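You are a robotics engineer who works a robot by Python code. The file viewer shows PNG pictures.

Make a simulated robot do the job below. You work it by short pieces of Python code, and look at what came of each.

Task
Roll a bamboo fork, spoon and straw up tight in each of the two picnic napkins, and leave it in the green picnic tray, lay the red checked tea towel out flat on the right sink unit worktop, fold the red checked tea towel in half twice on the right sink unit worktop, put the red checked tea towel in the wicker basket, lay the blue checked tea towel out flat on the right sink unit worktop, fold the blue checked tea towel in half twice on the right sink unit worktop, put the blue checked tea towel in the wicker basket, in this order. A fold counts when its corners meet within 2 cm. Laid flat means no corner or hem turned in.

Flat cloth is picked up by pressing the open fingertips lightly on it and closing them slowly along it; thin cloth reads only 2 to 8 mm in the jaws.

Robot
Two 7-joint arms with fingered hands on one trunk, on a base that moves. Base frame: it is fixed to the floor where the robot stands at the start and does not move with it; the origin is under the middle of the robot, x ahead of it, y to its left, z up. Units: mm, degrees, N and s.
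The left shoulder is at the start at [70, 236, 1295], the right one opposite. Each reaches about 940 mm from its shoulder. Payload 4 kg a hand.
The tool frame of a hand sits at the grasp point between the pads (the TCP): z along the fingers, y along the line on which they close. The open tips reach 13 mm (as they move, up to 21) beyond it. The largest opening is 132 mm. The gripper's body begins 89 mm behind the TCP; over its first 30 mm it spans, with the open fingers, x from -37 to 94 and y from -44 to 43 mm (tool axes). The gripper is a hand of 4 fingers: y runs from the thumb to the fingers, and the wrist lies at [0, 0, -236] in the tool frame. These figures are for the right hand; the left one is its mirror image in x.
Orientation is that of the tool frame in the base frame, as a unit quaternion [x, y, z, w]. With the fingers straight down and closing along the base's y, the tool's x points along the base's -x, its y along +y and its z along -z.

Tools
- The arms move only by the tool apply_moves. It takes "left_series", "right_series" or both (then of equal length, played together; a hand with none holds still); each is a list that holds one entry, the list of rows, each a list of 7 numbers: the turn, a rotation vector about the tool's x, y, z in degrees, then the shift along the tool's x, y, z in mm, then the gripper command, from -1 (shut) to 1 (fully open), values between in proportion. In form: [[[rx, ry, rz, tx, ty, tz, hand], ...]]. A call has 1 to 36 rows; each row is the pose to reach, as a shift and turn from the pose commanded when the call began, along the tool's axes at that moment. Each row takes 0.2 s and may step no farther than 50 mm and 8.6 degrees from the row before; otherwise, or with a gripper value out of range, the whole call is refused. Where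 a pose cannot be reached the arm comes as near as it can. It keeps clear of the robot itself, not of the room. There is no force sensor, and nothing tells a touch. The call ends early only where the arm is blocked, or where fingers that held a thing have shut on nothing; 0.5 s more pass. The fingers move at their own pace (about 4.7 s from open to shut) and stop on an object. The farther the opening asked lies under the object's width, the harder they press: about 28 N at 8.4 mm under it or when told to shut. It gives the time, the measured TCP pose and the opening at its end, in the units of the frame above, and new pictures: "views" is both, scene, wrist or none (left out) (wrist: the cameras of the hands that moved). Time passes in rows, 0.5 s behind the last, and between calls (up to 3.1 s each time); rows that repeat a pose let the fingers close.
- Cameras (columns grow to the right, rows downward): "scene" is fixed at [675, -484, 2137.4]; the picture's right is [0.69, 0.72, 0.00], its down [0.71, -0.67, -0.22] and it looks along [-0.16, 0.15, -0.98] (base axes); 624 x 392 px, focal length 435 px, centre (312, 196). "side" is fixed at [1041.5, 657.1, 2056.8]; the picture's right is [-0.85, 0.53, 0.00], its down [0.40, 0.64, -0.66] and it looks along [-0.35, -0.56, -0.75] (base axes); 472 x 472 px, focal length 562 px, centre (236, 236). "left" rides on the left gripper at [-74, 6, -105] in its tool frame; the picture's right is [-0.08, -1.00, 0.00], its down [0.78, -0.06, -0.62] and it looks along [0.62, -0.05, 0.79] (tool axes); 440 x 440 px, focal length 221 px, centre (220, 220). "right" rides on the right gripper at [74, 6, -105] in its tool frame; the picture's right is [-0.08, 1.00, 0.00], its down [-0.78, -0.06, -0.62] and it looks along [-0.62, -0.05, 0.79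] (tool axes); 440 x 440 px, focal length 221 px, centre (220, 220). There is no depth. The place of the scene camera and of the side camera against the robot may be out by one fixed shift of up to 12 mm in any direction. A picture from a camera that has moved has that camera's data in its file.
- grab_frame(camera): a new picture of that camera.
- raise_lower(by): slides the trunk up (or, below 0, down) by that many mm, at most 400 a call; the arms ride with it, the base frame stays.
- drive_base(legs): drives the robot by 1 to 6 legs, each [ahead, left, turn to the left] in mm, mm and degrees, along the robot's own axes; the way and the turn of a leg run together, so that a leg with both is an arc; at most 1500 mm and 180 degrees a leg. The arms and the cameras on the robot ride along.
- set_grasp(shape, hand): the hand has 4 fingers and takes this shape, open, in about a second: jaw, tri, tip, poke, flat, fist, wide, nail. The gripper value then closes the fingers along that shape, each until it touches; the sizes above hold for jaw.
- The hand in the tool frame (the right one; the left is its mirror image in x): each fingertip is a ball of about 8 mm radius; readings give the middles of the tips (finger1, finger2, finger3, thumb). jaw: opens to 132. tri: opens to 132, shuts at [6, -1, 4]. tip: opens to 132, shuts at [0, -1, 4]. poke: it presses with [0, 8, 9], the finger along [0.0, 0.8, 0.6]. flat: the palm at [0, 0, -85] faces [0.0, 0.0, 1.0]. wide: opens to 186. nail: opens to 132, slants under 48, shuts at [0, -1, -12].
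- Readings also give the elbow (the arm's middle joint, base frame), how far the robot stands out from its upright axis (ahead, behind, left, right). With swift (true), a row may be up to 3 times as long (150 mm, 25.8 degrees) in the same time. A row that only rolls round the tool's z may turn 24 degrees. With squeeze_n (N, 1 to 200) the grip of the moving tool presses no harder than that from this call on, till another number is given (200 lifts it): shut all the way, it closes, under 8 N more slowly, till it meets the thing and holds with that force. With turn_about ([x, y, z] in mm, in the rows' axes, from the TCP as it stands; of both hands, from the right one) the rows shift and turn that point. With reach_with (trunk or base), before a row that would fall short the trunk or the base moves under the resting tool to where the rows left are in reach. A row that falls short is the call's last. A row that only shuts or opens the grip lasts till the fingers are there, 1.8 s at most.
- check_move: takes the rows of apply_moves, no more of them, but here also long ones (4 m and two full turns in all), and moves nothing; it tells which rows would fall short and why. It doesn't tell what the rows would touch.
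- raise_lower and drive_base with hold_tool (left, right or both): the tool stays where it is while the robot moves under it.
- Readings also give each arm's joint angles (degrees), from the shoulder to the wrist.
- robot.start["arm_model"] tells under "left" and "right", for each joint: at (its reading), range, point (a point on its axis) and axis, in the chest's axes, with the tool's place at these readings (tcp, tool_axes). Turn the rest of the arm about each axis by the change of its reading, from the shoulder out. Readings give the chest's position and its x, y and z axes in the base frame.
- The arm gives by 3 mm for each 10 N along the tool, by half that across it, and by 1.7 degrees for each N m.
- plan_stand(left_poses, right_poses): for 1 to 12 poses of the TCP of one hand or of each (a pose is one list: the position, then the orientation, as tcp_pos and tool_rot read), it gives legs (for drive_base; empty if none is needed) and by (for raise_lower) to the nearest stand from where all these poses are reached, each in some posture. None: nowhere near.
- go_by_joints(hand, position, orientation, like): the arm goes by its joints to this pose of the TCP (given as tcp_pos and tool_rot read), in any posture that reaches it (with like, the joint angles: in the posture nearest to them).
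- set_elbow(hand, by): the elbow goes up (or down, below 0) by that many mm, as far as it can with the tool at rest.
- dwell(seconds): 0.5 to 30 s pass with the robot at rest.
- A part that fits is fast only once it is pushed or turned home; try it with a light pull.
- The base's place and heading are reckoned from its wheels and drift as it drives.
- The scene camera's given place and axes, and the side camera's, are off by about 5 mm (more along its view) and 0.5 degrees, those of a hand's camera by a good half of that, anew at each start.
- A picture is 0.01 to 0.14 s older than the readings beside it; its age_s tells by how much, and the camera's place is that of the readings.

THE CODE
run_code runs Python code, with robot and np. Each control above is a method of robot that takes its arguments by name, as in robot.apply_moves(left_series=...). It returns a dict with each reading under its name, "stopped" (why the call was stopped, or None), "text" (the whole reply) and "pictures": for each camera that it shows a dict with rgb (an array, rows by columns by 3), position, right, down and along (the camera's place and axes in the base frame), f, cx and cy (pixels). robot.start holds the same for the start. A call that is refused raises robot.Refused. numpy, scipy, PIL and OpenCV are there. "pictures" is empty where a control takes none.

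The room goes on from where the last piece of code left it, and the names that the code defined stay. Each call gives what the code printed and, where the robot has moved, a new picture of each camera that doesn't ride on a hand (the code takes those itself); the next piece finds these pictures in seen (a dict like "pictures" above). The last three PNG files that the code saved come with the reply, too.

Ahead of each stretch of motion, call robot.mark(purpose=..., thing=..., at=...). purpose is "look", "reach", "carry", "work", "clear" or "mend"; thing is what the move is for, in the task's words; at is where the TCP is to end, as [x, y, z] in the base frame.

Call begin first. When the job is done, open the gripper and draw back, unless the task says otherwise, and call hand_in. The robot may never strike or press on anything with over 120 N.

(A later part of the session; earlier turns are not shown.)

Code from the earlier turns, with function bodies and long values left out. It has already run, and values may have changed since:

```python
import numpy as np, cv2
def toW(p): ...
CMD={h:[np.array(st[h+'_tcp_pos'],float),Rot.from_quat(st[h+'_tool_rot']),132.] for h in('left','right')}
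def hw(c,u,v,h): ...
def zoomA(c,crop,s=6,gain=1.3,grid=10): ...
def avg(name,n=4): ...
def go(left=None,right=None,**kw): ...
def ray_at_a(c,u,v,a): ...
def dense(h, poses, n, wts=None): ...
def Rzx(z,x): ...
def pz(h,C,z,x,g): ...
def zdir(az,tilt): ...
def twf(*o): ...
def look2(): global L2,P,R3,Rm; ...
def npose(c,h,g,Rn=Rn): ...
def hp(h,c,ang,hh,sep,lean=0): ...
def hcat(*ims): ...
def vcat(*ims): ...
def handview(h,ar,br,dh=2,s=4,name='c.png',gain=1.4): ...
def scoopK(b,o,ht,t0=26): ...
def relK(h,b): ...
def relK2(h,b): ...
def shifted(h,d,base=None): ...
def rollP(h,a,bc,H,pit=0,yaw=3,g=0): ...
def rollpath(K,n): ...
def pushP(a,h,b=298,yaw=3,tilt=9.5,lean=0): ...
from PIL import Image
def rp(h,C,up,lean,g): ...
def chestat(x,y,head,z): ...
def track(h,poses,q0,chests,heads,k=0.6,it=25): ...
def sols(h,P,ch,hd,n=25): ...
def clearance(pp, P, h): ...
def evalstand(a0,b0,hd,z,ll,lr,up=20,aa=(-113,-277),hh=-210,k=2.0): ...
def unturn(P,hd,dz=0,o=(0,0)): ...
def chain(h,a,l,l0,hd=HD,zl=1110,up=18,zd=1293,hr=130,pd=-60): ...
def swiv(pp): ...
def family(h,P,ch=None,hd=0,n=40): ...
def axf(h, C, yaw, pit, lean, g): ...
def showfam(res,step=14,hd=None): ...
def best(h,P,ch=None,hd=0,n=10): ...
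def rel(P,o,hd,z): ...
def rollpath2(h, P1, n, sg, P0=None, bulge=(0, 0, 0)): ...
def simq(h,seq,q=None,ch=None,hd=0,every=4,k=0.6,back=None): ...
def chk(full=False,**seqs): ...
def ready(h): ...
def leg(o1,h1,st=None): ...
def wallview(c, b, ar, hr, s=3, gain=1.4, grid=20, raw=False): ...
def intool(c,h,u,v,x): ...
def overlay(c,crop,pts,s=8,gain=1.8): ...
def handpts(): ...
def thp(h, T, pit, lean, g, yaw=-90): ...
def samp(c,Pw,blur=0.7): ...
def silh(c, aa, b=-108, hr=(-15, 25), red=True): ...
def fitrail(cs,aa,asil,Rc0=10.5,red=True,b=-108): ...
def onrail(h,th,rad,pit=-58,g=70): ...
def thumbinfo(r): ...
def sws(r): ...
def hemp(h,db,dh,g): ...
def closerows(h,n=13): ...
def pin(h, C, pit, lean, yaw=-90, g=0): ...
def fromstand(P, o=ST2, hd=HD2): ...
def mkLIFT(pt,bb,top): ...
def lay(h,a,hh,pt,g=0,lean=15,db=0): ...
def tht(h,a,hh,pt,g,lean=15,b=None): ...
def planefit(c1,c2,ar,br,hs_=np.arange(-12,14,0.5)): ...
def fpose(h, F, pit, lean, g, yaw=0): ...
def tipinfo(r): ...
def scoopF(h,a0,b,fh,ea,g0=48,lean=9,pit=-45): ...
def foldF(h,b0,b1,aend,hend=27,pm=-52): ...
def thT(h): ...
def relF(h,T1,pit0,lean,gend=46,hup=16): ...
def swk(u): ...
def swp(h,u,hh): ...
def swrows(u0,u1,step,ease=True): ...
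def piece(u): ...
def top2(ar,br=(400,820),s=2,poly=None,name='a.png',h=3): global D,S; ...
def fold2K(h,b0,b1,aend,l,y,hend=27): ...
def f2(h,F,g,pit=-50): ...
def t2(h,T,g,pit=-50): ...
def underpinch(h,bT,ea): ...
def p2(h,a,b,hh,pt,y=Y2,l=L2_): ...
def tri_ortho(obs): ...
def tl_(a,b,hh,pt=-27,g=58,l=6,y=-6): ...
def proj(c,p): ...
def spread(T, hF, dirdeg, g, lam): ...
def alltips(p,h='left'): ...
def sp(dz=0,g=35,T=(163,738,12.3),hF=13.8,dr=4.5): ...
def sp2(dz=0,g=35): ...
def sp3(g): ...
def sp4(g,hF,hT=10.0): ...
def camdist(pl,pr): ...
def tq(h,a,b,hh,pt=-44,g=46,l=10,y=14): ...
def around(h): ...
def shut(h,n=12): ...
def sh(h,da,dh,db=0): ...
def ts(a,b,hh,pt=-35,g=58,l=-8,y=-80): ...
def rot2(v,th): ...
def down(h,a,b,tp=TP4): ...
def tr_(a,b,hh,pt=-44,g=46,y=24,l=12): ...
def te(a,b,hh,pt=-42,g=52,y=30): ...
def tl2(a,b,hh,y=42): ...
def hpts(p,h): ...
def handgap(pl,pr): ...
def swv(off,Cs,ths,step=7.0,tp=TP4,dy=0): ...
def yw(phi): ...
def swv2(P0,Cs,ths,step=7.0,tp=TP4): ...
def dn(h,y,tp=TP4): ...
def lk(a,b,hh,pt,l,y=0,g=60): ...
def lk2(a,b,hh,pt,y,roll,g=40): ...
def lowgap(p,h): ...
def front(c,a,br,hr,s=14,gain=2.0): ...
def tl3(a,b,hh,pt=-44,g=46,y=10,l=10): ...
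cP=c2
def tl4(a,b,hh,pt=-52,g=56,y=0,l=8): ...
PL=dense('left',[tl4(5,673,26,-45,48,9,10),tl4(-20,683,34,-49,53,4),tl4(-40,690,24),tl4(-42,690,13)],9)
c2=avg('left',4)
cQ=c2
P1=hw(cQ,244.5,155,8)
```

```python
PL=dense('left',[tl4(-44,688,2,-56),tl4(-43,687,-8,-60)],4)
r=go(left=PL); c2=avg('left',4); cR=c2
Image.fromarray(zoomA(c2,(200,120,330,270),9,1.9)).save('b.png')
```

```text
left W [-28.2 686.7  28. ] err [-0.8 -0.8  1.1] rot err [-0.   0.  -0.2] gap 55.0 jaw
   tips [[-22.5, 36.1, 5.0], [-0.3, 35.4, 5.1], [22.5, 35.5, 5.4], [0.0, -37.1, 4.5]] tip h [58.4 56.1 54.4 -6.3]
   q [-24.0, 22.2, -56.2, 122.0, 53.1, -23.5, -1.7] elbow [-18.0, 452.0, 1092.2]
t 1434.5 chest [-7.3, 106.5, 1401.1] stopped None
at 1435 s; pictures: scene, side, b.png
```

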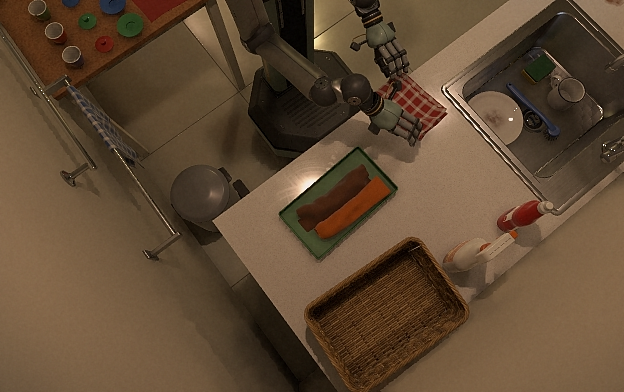

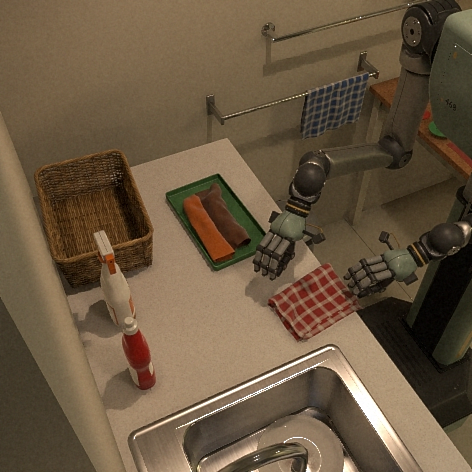

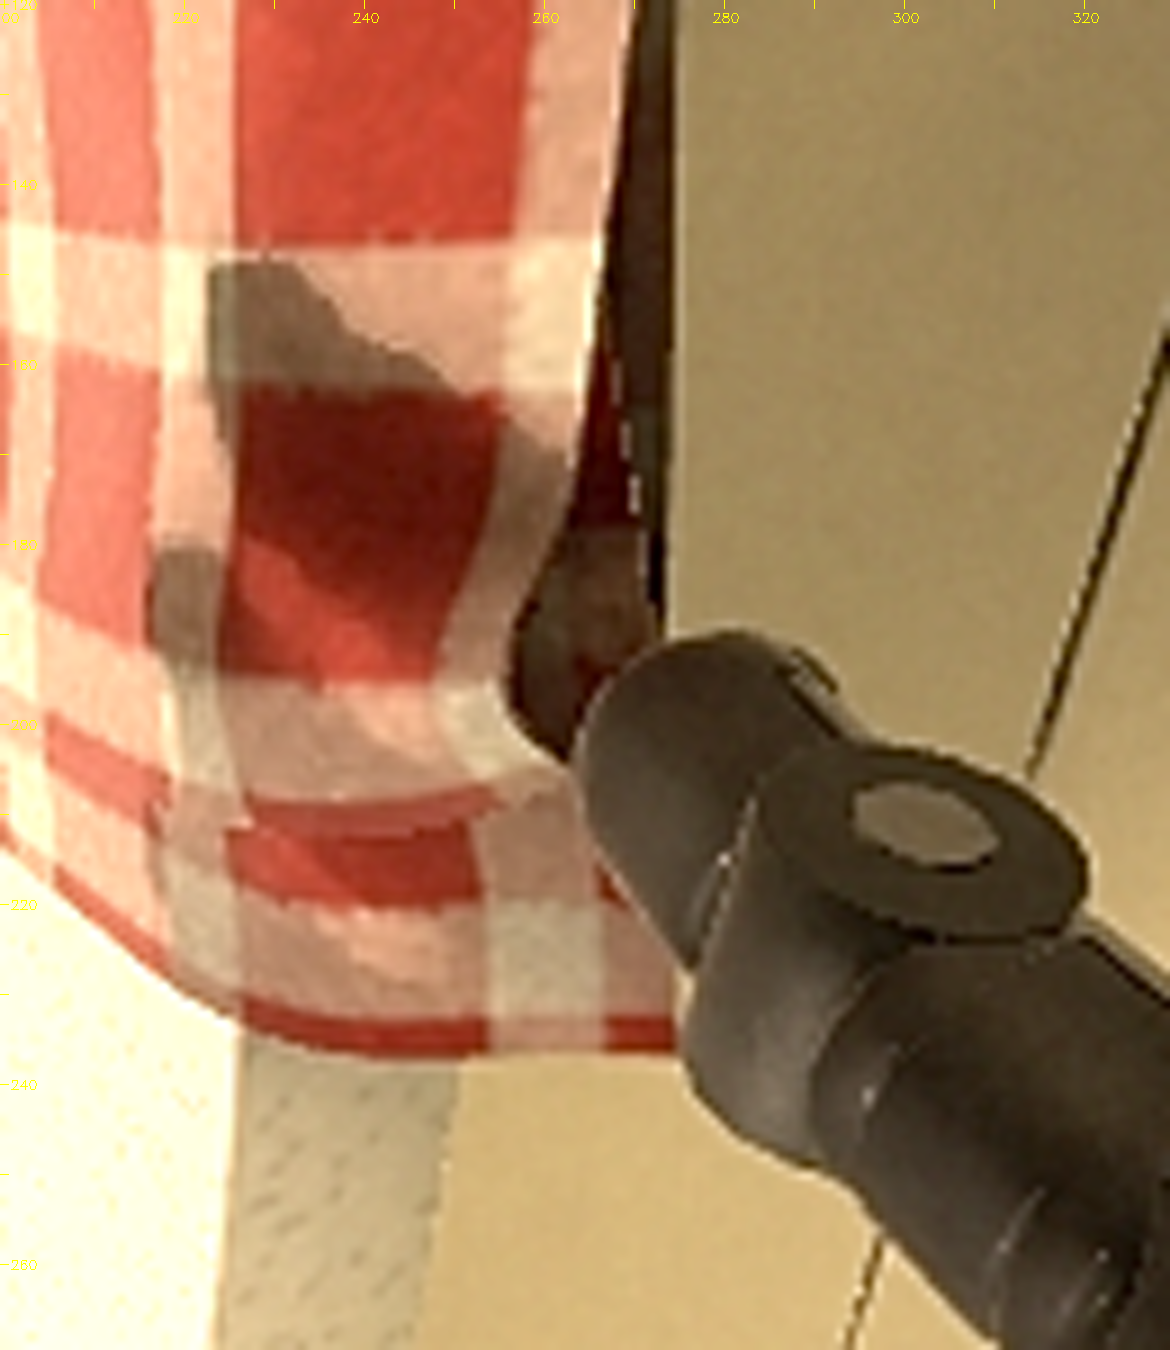

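```python
for nm,p,q in [('crestsq',(269.5,186.5),(248.2,194.7)),('crest',(277.5,186.5),(255.8,194.7)),('Dhem2',(284.7,155.5),(264.7,163.5)),('Cstripe',(288.5,169.5),(270.5,178)),('ref',(244.5,155.5),(226,163)),('Cedge',(243,227),(226,233.5))]:
    print(nm,twf((cQ,*p),(cR,*q)),[hw(cR,*q,h)[:2].tolist() for h in(-16,-8,0,8)])
print('thumb',hw(cR,277.5,204,-6.3), 'tip',[hw(cR,263,205,h)[:2].tolist() for h in(-16,-8,0)],'sill',[hw(cR,273,190,h)[:2].tolist() for h in(-16,-8,0)])
```

```text
crestsq (array([-22.3, 683.8,   2.8]), [0.1, 0.1]) [[-0.2, 696.0], [-9.6, 690.9], [-19.1, 685.7], [-28.5, 680.6]]
crest (array([-2.690e+01,  6.824e+02,  5.000e-01]), [0.1, 0.1]) [[-8.9, 692.4], [-17.6, 687.5], [-26.4, 682.7], [-35.1, 677.8]]
Dhem2 (array([-23. , 663.8,  -5.9]), [0.2, 0.2]) [[-12.3, 667.8], [-20.8, 664.8], [-29.3, 661.8], [-37.8, 658.8]]
Cstripe (array([-24.2, 673.6, -12.1]), [0.1, 0.1]) [[-20.4, 675.4], [-28.3, 671.8], [-36.1, 668.2], [-44.0, 664.6]]
ref (array([-1.000e-01,  6.685e+02,  7.600e+00]), [0.7, 0.7]) [[35.5, 680.9], [23.3, 676.9], [11.2, 672.9], [-0.9, 668.9]]
Cedge (array([ -6.2, 723.4,   5.4]), [0.2, 0.2]) [[23.9, 747.4], [12.6, 738.3], [1.4, 729.3], [-9.8, 720.2]]
thumb [-40.  684.1  -6.3] tip [[-18.3, 696.6], [-26.4, 691.4], [-34.4, 686.2]] sill [[-24.8, 682.3], [-32.4, 678.2], [-39.9, 674.1]]
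at 1435 s; pictures: none, as the robot has not moved
```

```python
def ce(a,b,hh,pt): return tl4(a-2.2,b+3.6,hh-1.7,pt)
PL=[ce(*x) for x in[(-37,682,-9.5,-62),(-32,682,-10,-64),(-27,682,-9.5,-66),(-22.5,682,-7.5,-67),(-18.5,682,-4,-67),(-15.5,682,1,-66)]]
r=go(left=PL); c2=avg('left',4)
Image.fromarray(zoomA(c2,(220,120,350,270),9,1.9)).save('b.png')
```

```text
left W [ -6.7 685.6  36.7] err [-0.9 -0.6  1.1] rot err [-0.1  0.1 -0.1] gap 55.2 jaw
   tips [[-22.5, 36.1, 5.0], [-0.3, 35.4, 5.1], [22.5, 35.5, 5.4], [0.0, -37.1, 4.5]] tip h [69.  67.  65.7  1. ]
   q [-22.0, 22.0, -56.0, 118.8, 52.0, -17.5, 0.2] elbow [-8.0, 449.9, 1087.0]
t 1436.0 chest [-7.1, 106.3, 1401.1] stopped None
at 1436 s; pictures: scene, side, b.png
```

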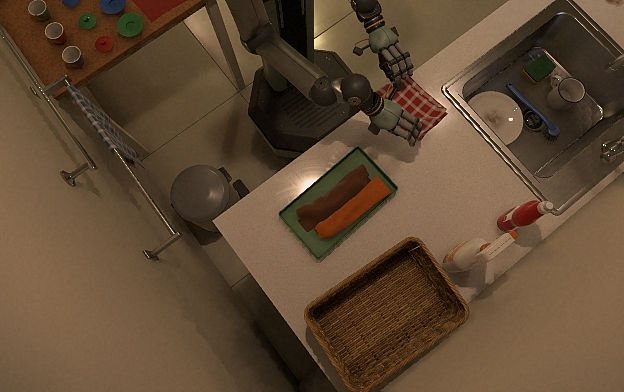

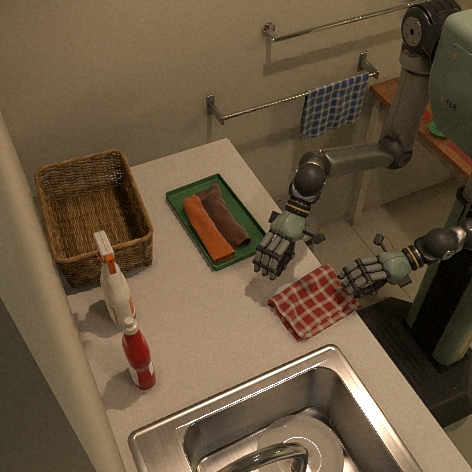

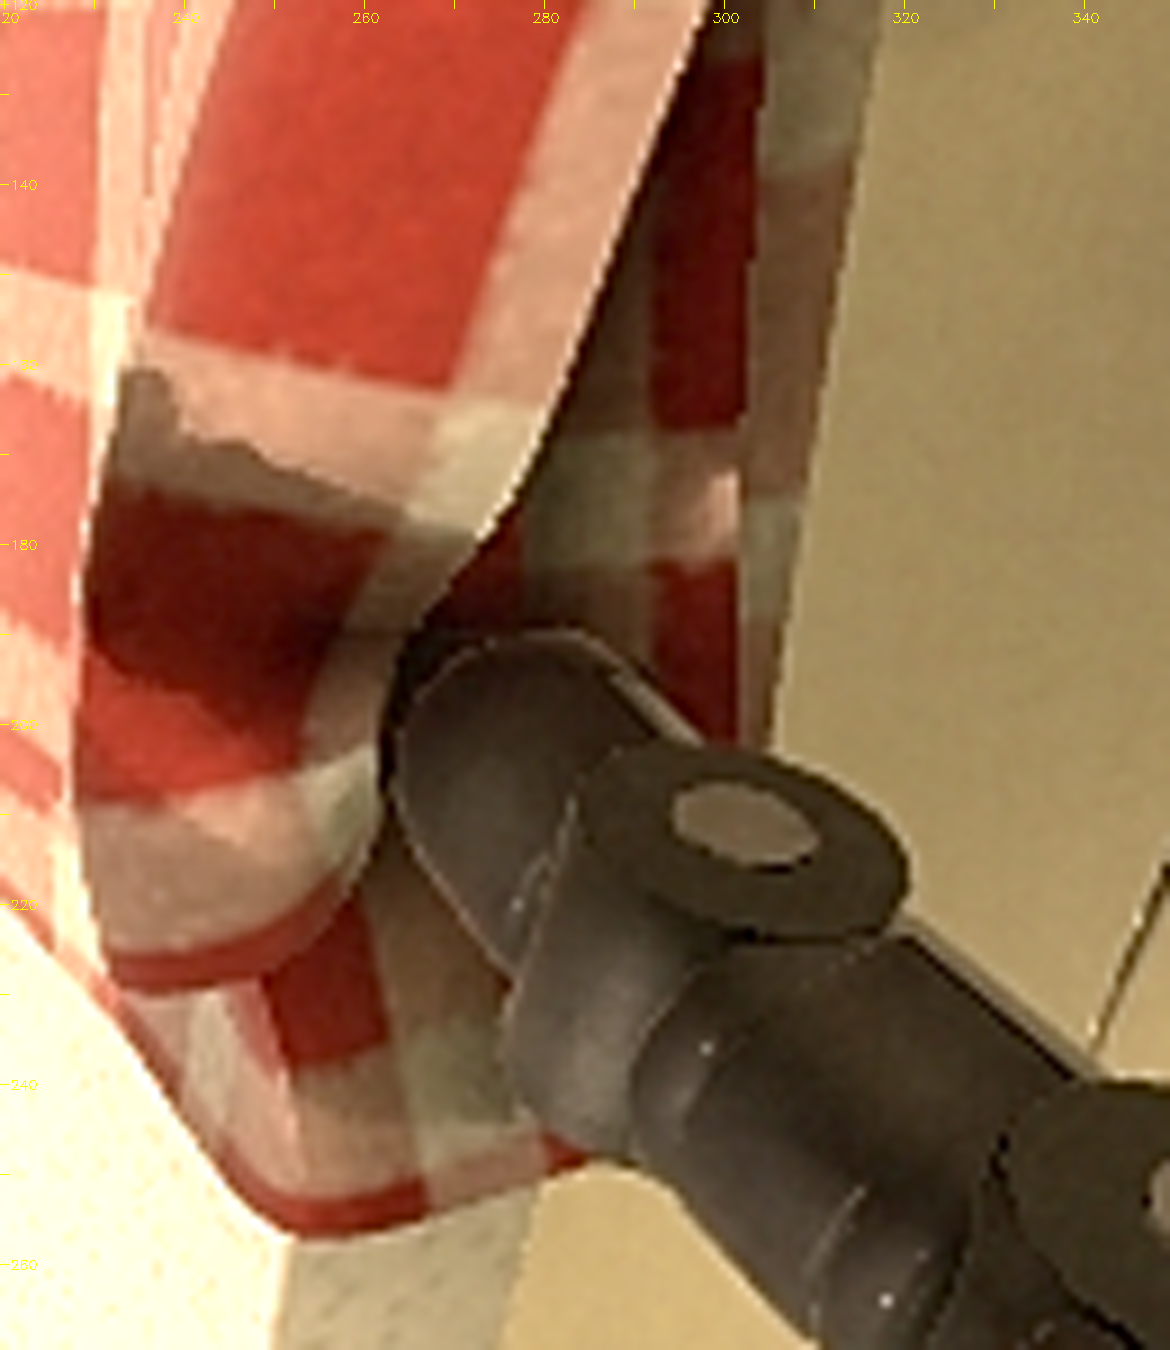

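```python
PL=[ce(*x) for x in[(-16.5,684,3,-65),(-19,688,3,-64),(-22,693,1,-62),(-25,699,-3,-60),(-27,705,-9,-58),(-27,709,-15,-56)]]
r=go(left=PL); c2=avg('left',4)
Image.fromarray(zoomA(c2,(200,110,330,260),9,1.9)).save('b.png')
```

```text
left W [-11.7 712.5  18. ] err [-0.5 -0.6  1. ] rot err [ 0.  -0.  -0.1] gap 55.2 jaw
   tips [[-22.5, 36.1, 5.0], [-0.3, 35.4, 5.1], [22.5, 35.5, 5.4], [0.0, -37.1, 4.5]] tip h [ 46.9  44.5  42.6 -15.2]
   q [-22.3, 25.7, -52.2, 123.3, 48.9, -31.2, 3.0] elbow [-1.8, 472.0, 1095.1]
t 1437.6 chest [-6.9, 106.7, 1401.1] stopped None
at 1438 s; pictures: scene, side, b.png
```

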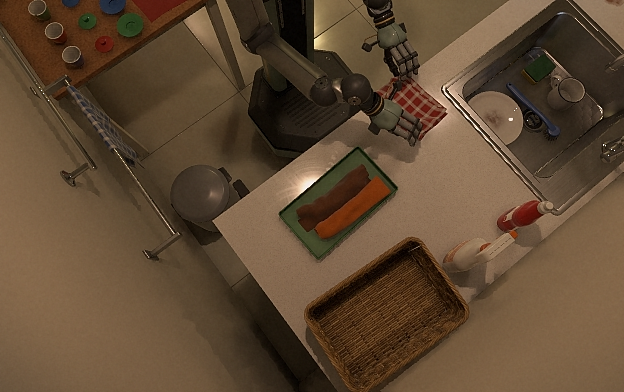

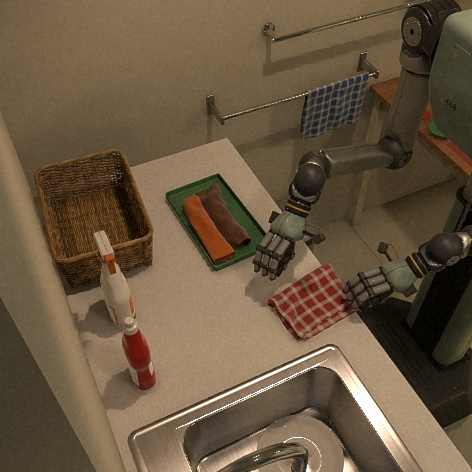

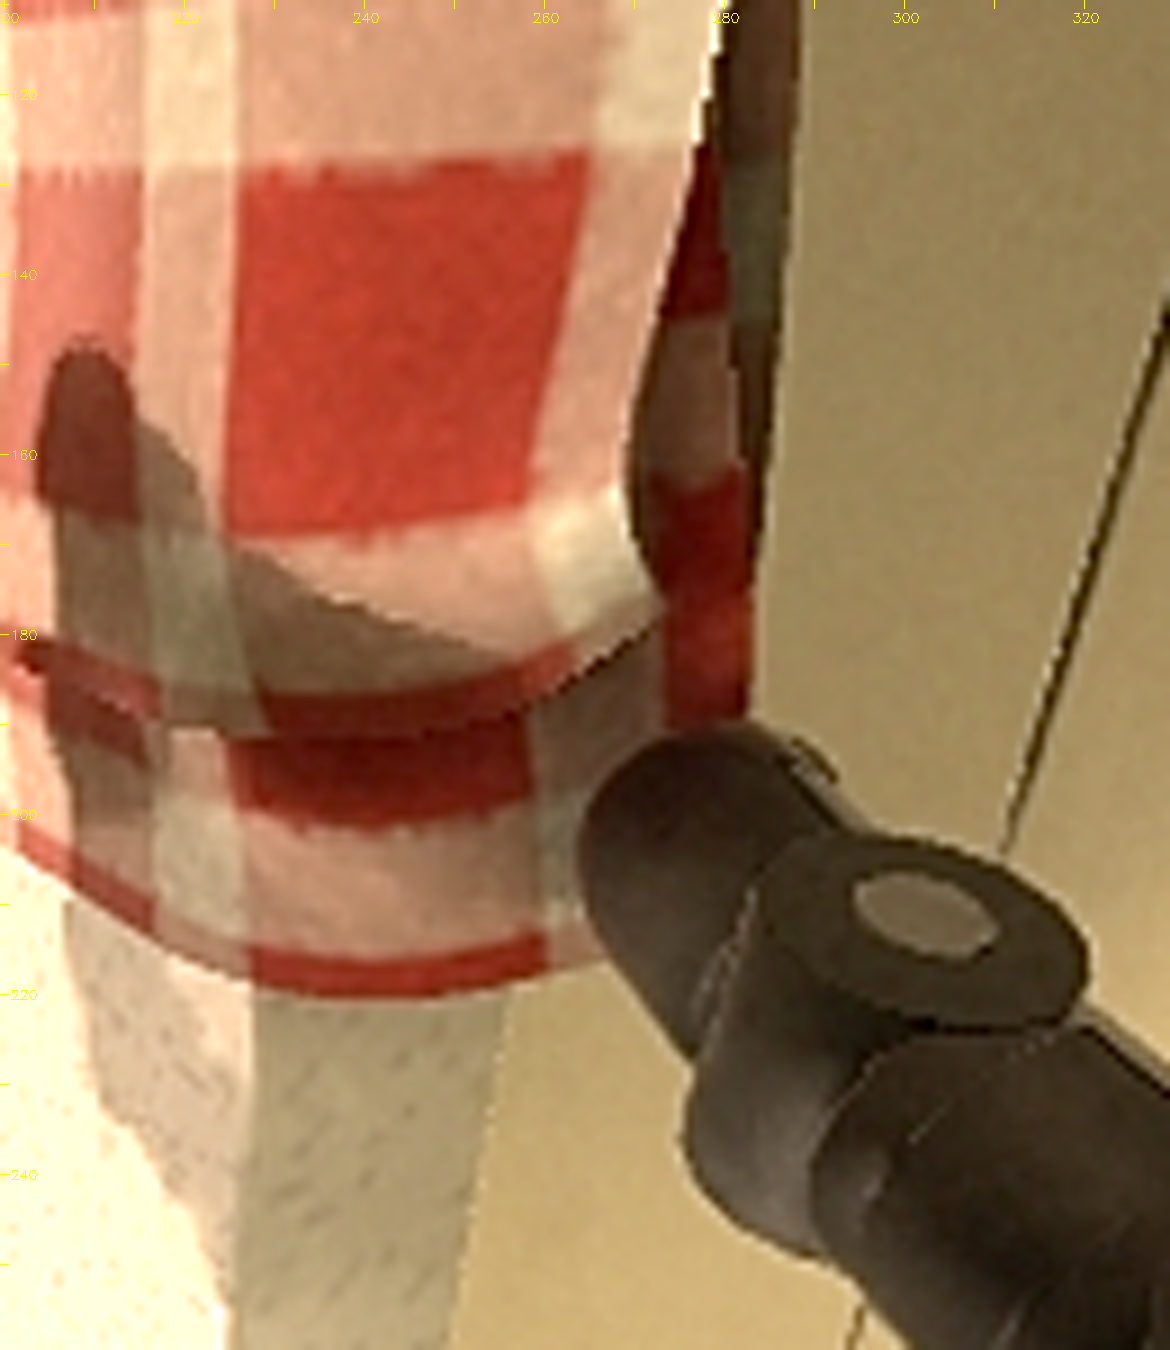

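```python
cS=c2
PL=[ce(*x) for x in[(-24,707,-18,-58),(-19,704,-21,-62),(-14.5,702,-22,-66)]]
r=go(left=PL); c2=avg('left',4); cT=c2
Image.fromarray(zoomA(c2,(200,110,330,260),9,1.9)).save('b.png')
```

```text
left W [ -5.6 705.3  13. ] err [-0.7 -0.9  0.4] rot err [-0.   0.1 -0.4] gap 55.2 jaw
   tips [[-22.5, 36.1, 5.0], [-0.3, 35.4, 5.1], [22.5, 35.5, 5.4], [0.0, -37.1, 4.5]] tip h [ 45.4  43.3  41.9 -22.7]
   q [-21.6, 25.3, -55.1, 115.8, 50.2, -16.1, 6.4] elbow [0.2, 467.9, 1093.1]
t 1438.6 chest [-7.3, 106.5, 1401.1] stopped None
at 1439 s; pictures: scene, side, b.png
```

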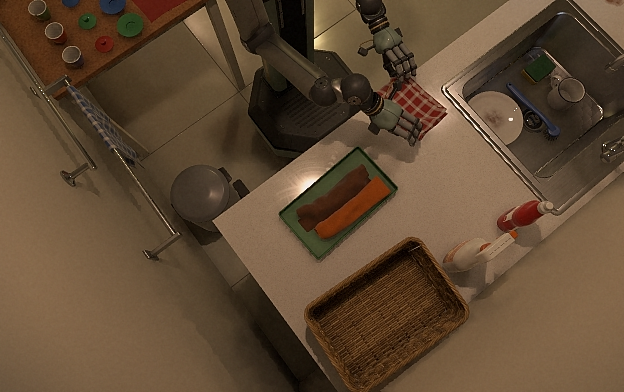

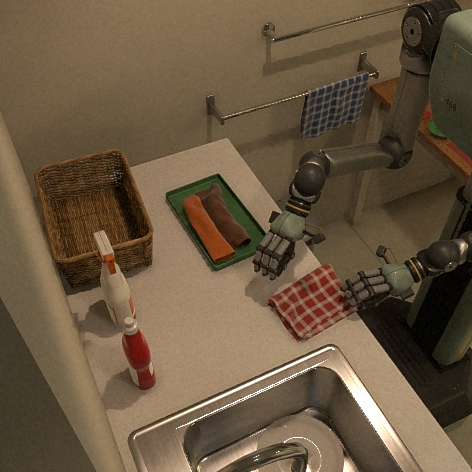

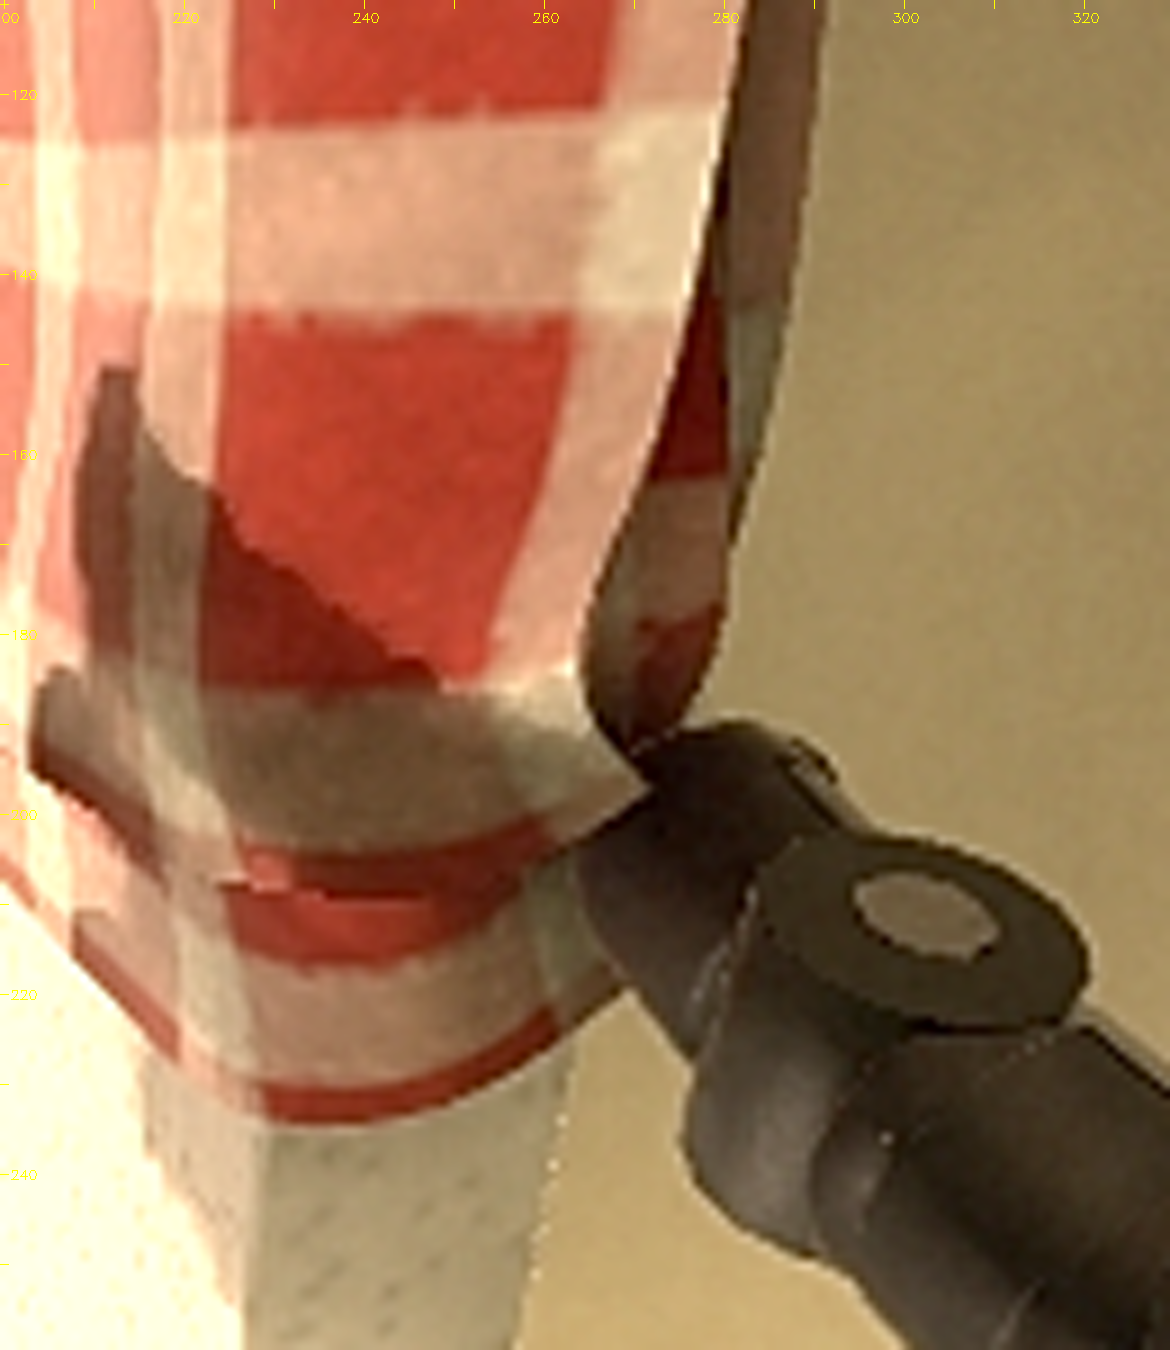

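```python
for nm,q in dict(tip=(272,197),crest=(264,184),sq=(253.5,185.5),edge=(240,209.5),hem2=(275.5,144.5)).items():
    print(nm,[(h,hw(cT,*q,h)[:2].tolist()) for h in(-16,-12,-8,-4,0,4)])
print('thumb',hw(cT,277.5,204,-22.7))
def pc(C,pt,g,y=-50,l=0): return axf('left',(C[0]-2.2,C[1]+3.6,C[2]+2-1.2),y,pt,l,g)
A1=dense('left',[thp('left',(-24,700,-25),-84,4,50,-26),thp('left',(-23,695,-23),-98,0,44,-48)],9)
save=list(CMD['left']); CMD['left']=list(A1[-1])
A2=dense('left',[pc((-21,691,-2),-98,0),pc((-19,689,8),-60,0),pc((-15,685,14),-20,0),pc((-12,682,16),15,0)],26); CMD['left']=save
print(chk(full=True,left=A1+A2[::2]+[A2[-1]])); q=simq('left',A1+A2,every=4)
print([handgap(p,CMD['right']) for p in A2[::3]],[lowgap(p,'left') for p in A1+A2[::3]])
```

```text
tip [(-16, [-15.6, 696.2]), (-12, [-20.2, 693.7]), (-8, [-24.8, 691.2]), (-4, [-29.5, 688.7]), (0, [-34.1, 686.2]), (4, [-38.7, 683.7])]
crest [(-16, [-6.1, 691.9]), (-12, [-11.2, 689.6]), (-8, [-16.3, 687.3]), (-4, [-21.4, 685.1]), (0, [-26.5, 682.8]), (4, [-31.6, 680.5])]
sq [(-16, [4.3, 696.9]), (-12, [-1.4, 694.3]), (-8, [-7.0, 691.8]), (-4, [-12.6, 689.3]), (0, [-18.2, 686.7]), (4, [-23.9, 684.2])]
edge [(-16, [16.2, 720.4]), (-12, [10.0, 716.7]), (-8, [3.8, 713.0]), (-4, [-2.5, 709.3]), (0, [-8.7, 705.5]), (4, [-14.9, 701.8])]
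hem2 [(-16, [-9.5, 668.3]), (-12, [-14.4, 667.2]), (-8, [-19.3, 666.1]), (-4, [-24.3, 665.0]), (0, [-29.2, 663.9]), (4, [-34.1, 662.8])]
thumb [-14.1 702.3 -22.7]
every row is in reach
left fingertips at the last pose, as now bent (base frame): [[386.0, 81.0, 916.0], [404.0, 95.0, 916.0], [424.0, 107.0, 916.0], [365.0, 152.0, 935.0]]
   left 3 0.0 m 37 [-13.  36. -61. 107.  34.   5.  17.] sw 28 elb [-430. 1048.  198.]
   left 7 0.0 m 52 [ -4.  40. -64.  92.  25.  34.  26.] sw 79 elb [-387. 1070.  205.]
   left 11 0.0 m 57 [ -2.  38. -65.  87.  22.  41.  28.] sw 82 elb [-374. 1065.  201.]
   left 15 0.0 m 58 [ -1.  38. -65.  86.  21.  42.  28.] sw 81 elb [-370. 1063.  199.]
   left 19 0.0 m 38 [  3.  49. -67. 106.  13.  11.  26.] sw 89 elb [-361. 1115.  241.]
   left 23 0.0 m 22 [ 14.  51. -65. 122. -11. -30.  40.] sw 77 elb [-315. 1129.  260.]
   left 27 0.0 m 15 [ 42.  34. -72. 118. -69. -45.  95.] sw 65 elb [-168. 1063.  272.]
   left 31 0.0 m 13 [  82.   12. -110.  104.  -71.  -13.  126.] sw 100 elb [-26. 947. 430.]
[148, 157, 163, 157, 138, 124, 90, 59, 23] [10, 12, 14, 15, 15, 15, 15, 15, 14, 14, 7, -3, -3, 2, 4, 4, 2, 0]
at 1439 s; pictures: scene, side
```

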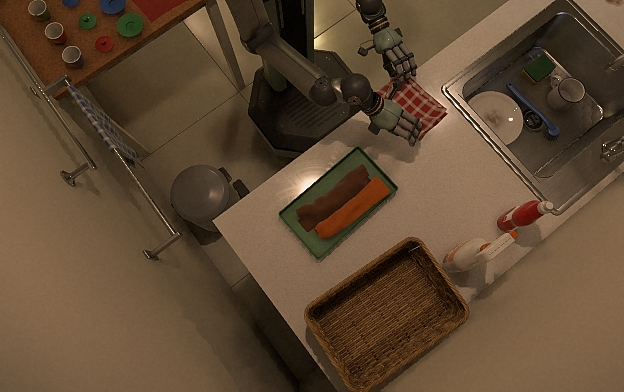

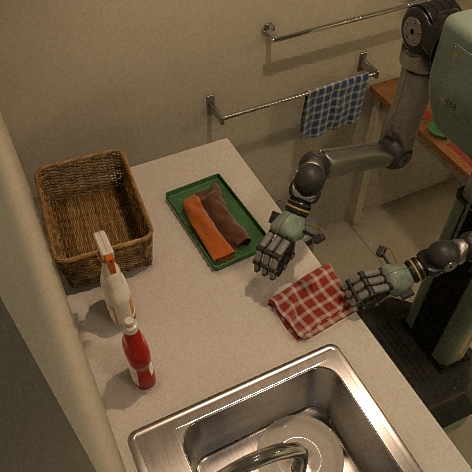

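```python
PL=[ce(*x) for x in[(-14,705,-25,-66),(-13.5,710,-27,-66),(-13.5,715,-27,-66)]]
r=go(left=PL); c2=avg('left',4); cU=c2
Image.fromarray(zoomA(c2,(200,100,330,250),9,1.9)).save('b.png')
```

```text
left W [ -5.3 718.2   8.5] err [-1.4 -1.   0.9] rot err [-0.  -0.  -0.2] gap 55.2 jaw
   tips [[-22.5, 36.1, 5.0], [-0.3, 35.4, 5.1], [22.5, 35.5, 5.4], [0.0, -37.1, 4.5]] tip h [ 40.8  38.8  37.4 -27.2]
   q [-21.9, 27.2, -54.2, 115.8, 49.3, -15.9, 8.6] elbow [1.0, 479.0, 1097.1]
t 1439.6 chest [-7.1, 106.8, 1401.1] stopped None
at 1440 s; pictures: scene, side, b.png
```

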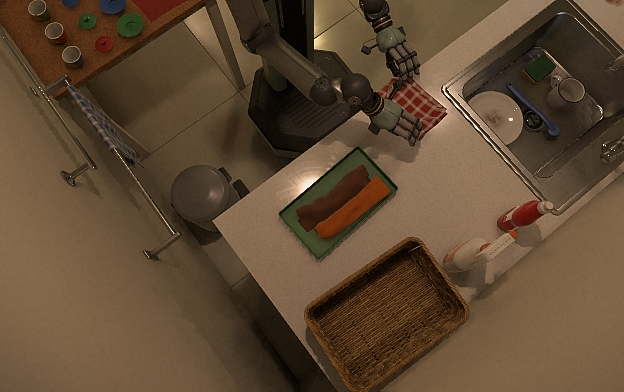

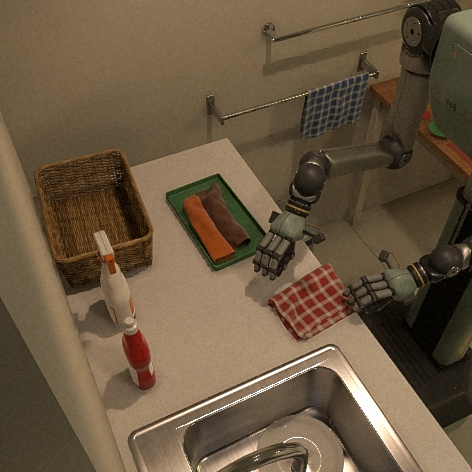

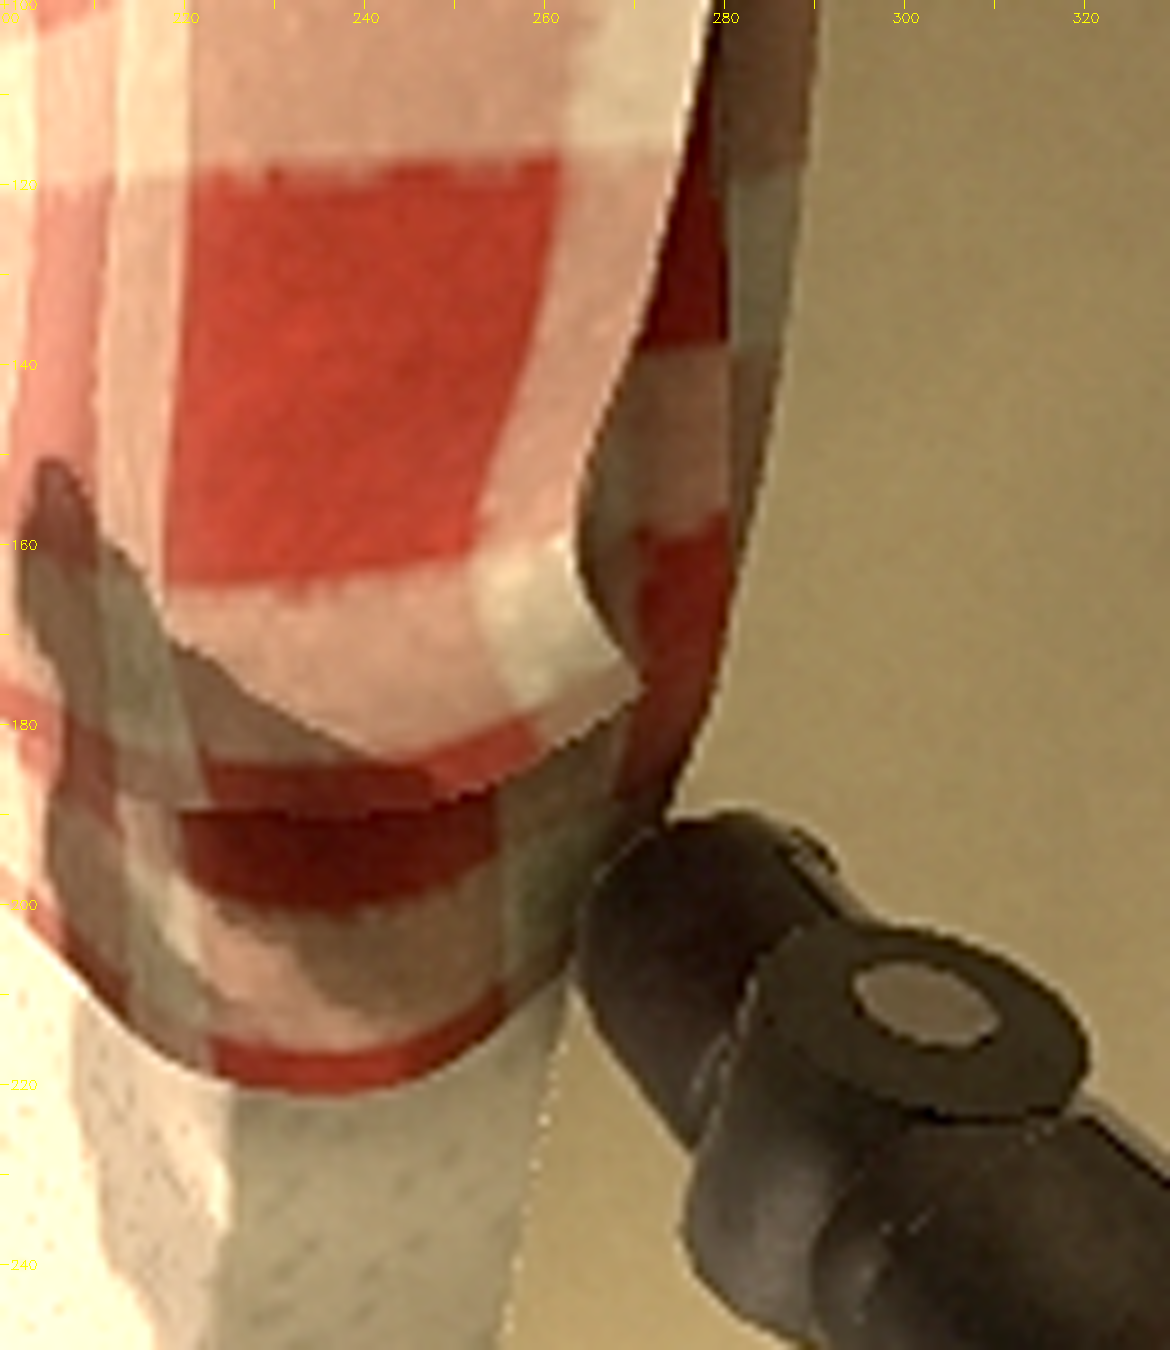

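```python
for nm,p,q in [('tip',(272,197),(271,176)),('crest',(264,184),(263.5,160)),('sq',(253.5,185.5),(251.5,161)),('hem2',(275.5,144.5),(275.5,116)),('hem2sq',(263.5,144.5),(262,116.5)),('edgehs',(260.5,204.5),(260.5,184)),('w1',(222,186),(217.5,165)),('w0',(228,208),(223,189)),('Chem',(280,162),(280.5,137.5)),('Chem2',(279.5,177),(280.5,156.5))]:
    print(nm,twf((cT,*p),(cU,*q)),[(h,hw(cU,*q,h)[:2].tolist()) for h in(-12,-4,4)])
```

```text
tip (array([-16. , 696. , -15.7]), [0.0, 0.0]) [(-12, [-20.5, 694.2]), (-4, [-30.2, 690.3]), (4, [-39.9, 686.4])]
crest (array([-18.3, 686.5,  -6.9]), [0.3, 0.3]) [(-12, [-12.0, 688.4]), (-4, [-22.6, 685.2]), (4, [-33.3, 681.9])]
sq (array([-1.840e+01,  6.867e+02, -1.000e-01]), [0.2, 0.2]) [(-12, [-1.0, 692.0]), (-4, [-12.9, 688.4]), (4, [-24.8, 684.7])]
hem2 (array([-15. , 667.1, -11.8]), [0.2, 0.2]) [(-12, [-15.1, 667.0]), (-4, [-25.4, 666.2]), (4, [-35.7, 665.3])]
hem2sq (array([-11. , 667.9,  -7.3]), [0.1, 0.1]) [(-12, [-4.4, 668.4]), (-4, [-15.9, 667.4]), (4, [-27.4, 666.4])]
edgehs (array([-15.7, 700.1,  -9.4]), [0.5, 0.5]) [(-12, [-13.1, 701.3]), (-4, [-23.7, 696.6]), (4, [-34.2, 692.0])]
w1 (array([  2.6, 694.5,   7.5]), [0.0, 0.0]) [(-12, [43.8, 707.6]), (-4, [26.9, 702.2]), (4, [10.0, 696.8])]
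w0 (array([ -4. , 706.2,   5.8]), [0.3, 0.3]) [(-12, [31.0, 722.0]), (-4, [15.6, 715.0]), (4, [0.1, 708.0])]
Chem (array([-11.9, 677.1, -19.8]), [0.3, 0.3]) [(-12, [-21.7, 675.3]), (-4, [-31.3, 673.5]), (4, [-40.8, 671.8])]
Chem2 (array([ -4.2, 689.2, -29. ]), [0.4, 0.4]) [(-12, [-24.5, 683.3]), (-4, [-33.7, 680.6]), (4, [-43.0, 678.0])]
at 1440 s; pictures: none, as the robot has not moved
```

```python
def cl(a,b,hh,pt,g,y): return thp('left',(a-2.2,b+3.6,hh-1.2),pt,6,g,y)
PL=dense('left',[cl(-13.5,704,-28,-62,52,-10),cl(-13.5,695,-27.5,-60,48,-22)],5)+[cl(*x) for x in[(-13.5,694,-25,-62,46,-24),(-15,694,-22,-68,44,-25),(-17.5,694,-18.5,-74,42,-25),(-20,694,-15,-80,40,-25),(-21.5,694,-11.5,-86,38,-25),(-22,694,-8,-92,36,-25),(-22,694,-5,-97,34,-25)]]
def rr(a,b,hh): return tq('right',a,b,hh,-44,46,12,38)
PR=dense('right',[tq('right',70,580,42,y=30),rr(16,598,26)],9)+[rr(16,598,hh) for hh in(18,14,12)]
print([handgap(a,b) for a,b in zip(PL,PR)],[lowgap(p,'left') for p in PL],chk(left=PL,right=PR))
```

```text
[102, 95, 89, 85, 80, 72, 65, 56, 51, 54, 59, 63] [7, 7, 6, 6, 7, 7, 8, 11, 13, 15, 15, 15] OK
at 1440 s; pictures: scene, side
```

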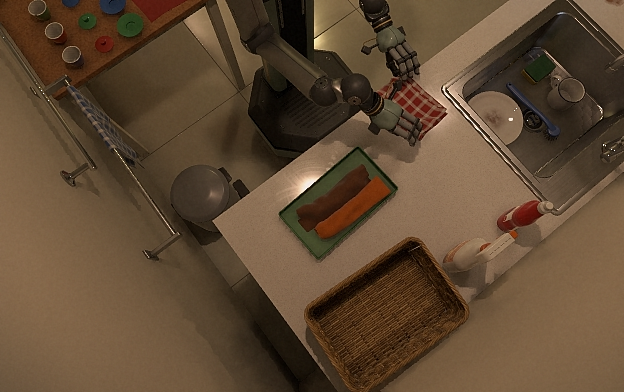

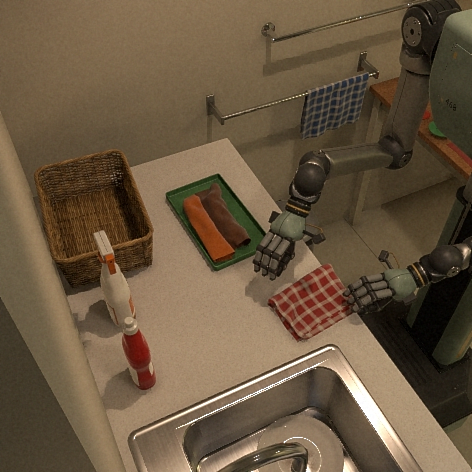

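```python
r=go(PL,PR); c2=avg('left',4); cV=c2; c1=avg('right',3)
Image.fromarray(hcat(zoomA(c2,(190,120,320,270),7,1.7),zoomA(c1,(0,0,220,220),4,1.6))).save('b.png')
```

```text
left W [-32.  700.7  21.1] err [-1.4 -0.3  1. ] rot err [ 0.1 -0.1 -0.2] gap 34.3 jaw
   tips [[-23.2, 24.6, 5.7], [1.0, 25.7, 5.3], [23.6, 24.7, 5.6], [0.3, -25.6, 2.8]] tip h [46.  47.3 46.5 -4. ]
   q [-18.9, 34.0, -55.1, 96.2, 38.2, 32.4, 20.5] elbow [27.0, 513.1, 1109.8]
right W [ 33.  611.1  38.7] err [-0.   0.8  1. ] rot err [-0. -0.  0.] gap 45.1 jaw
   tips [[22.7, 30.5, 5.6], [1.4, 32.2, 4.6], [-23.0, 32.1, 6.4], [0.1, -31.8, 3.2]] tip h [59.3 58.  53.1 14.4]
   q [-7.9, 7.3, -7.9, 117.3, -66.4, -49.9, 39.7] elbow [11.8, -173.0, 1055.1]
t 1442.6 chest [-7.6, 106.8, 1401.1] stopped None
at 1443 s; pictures: scene, side, b.png
```

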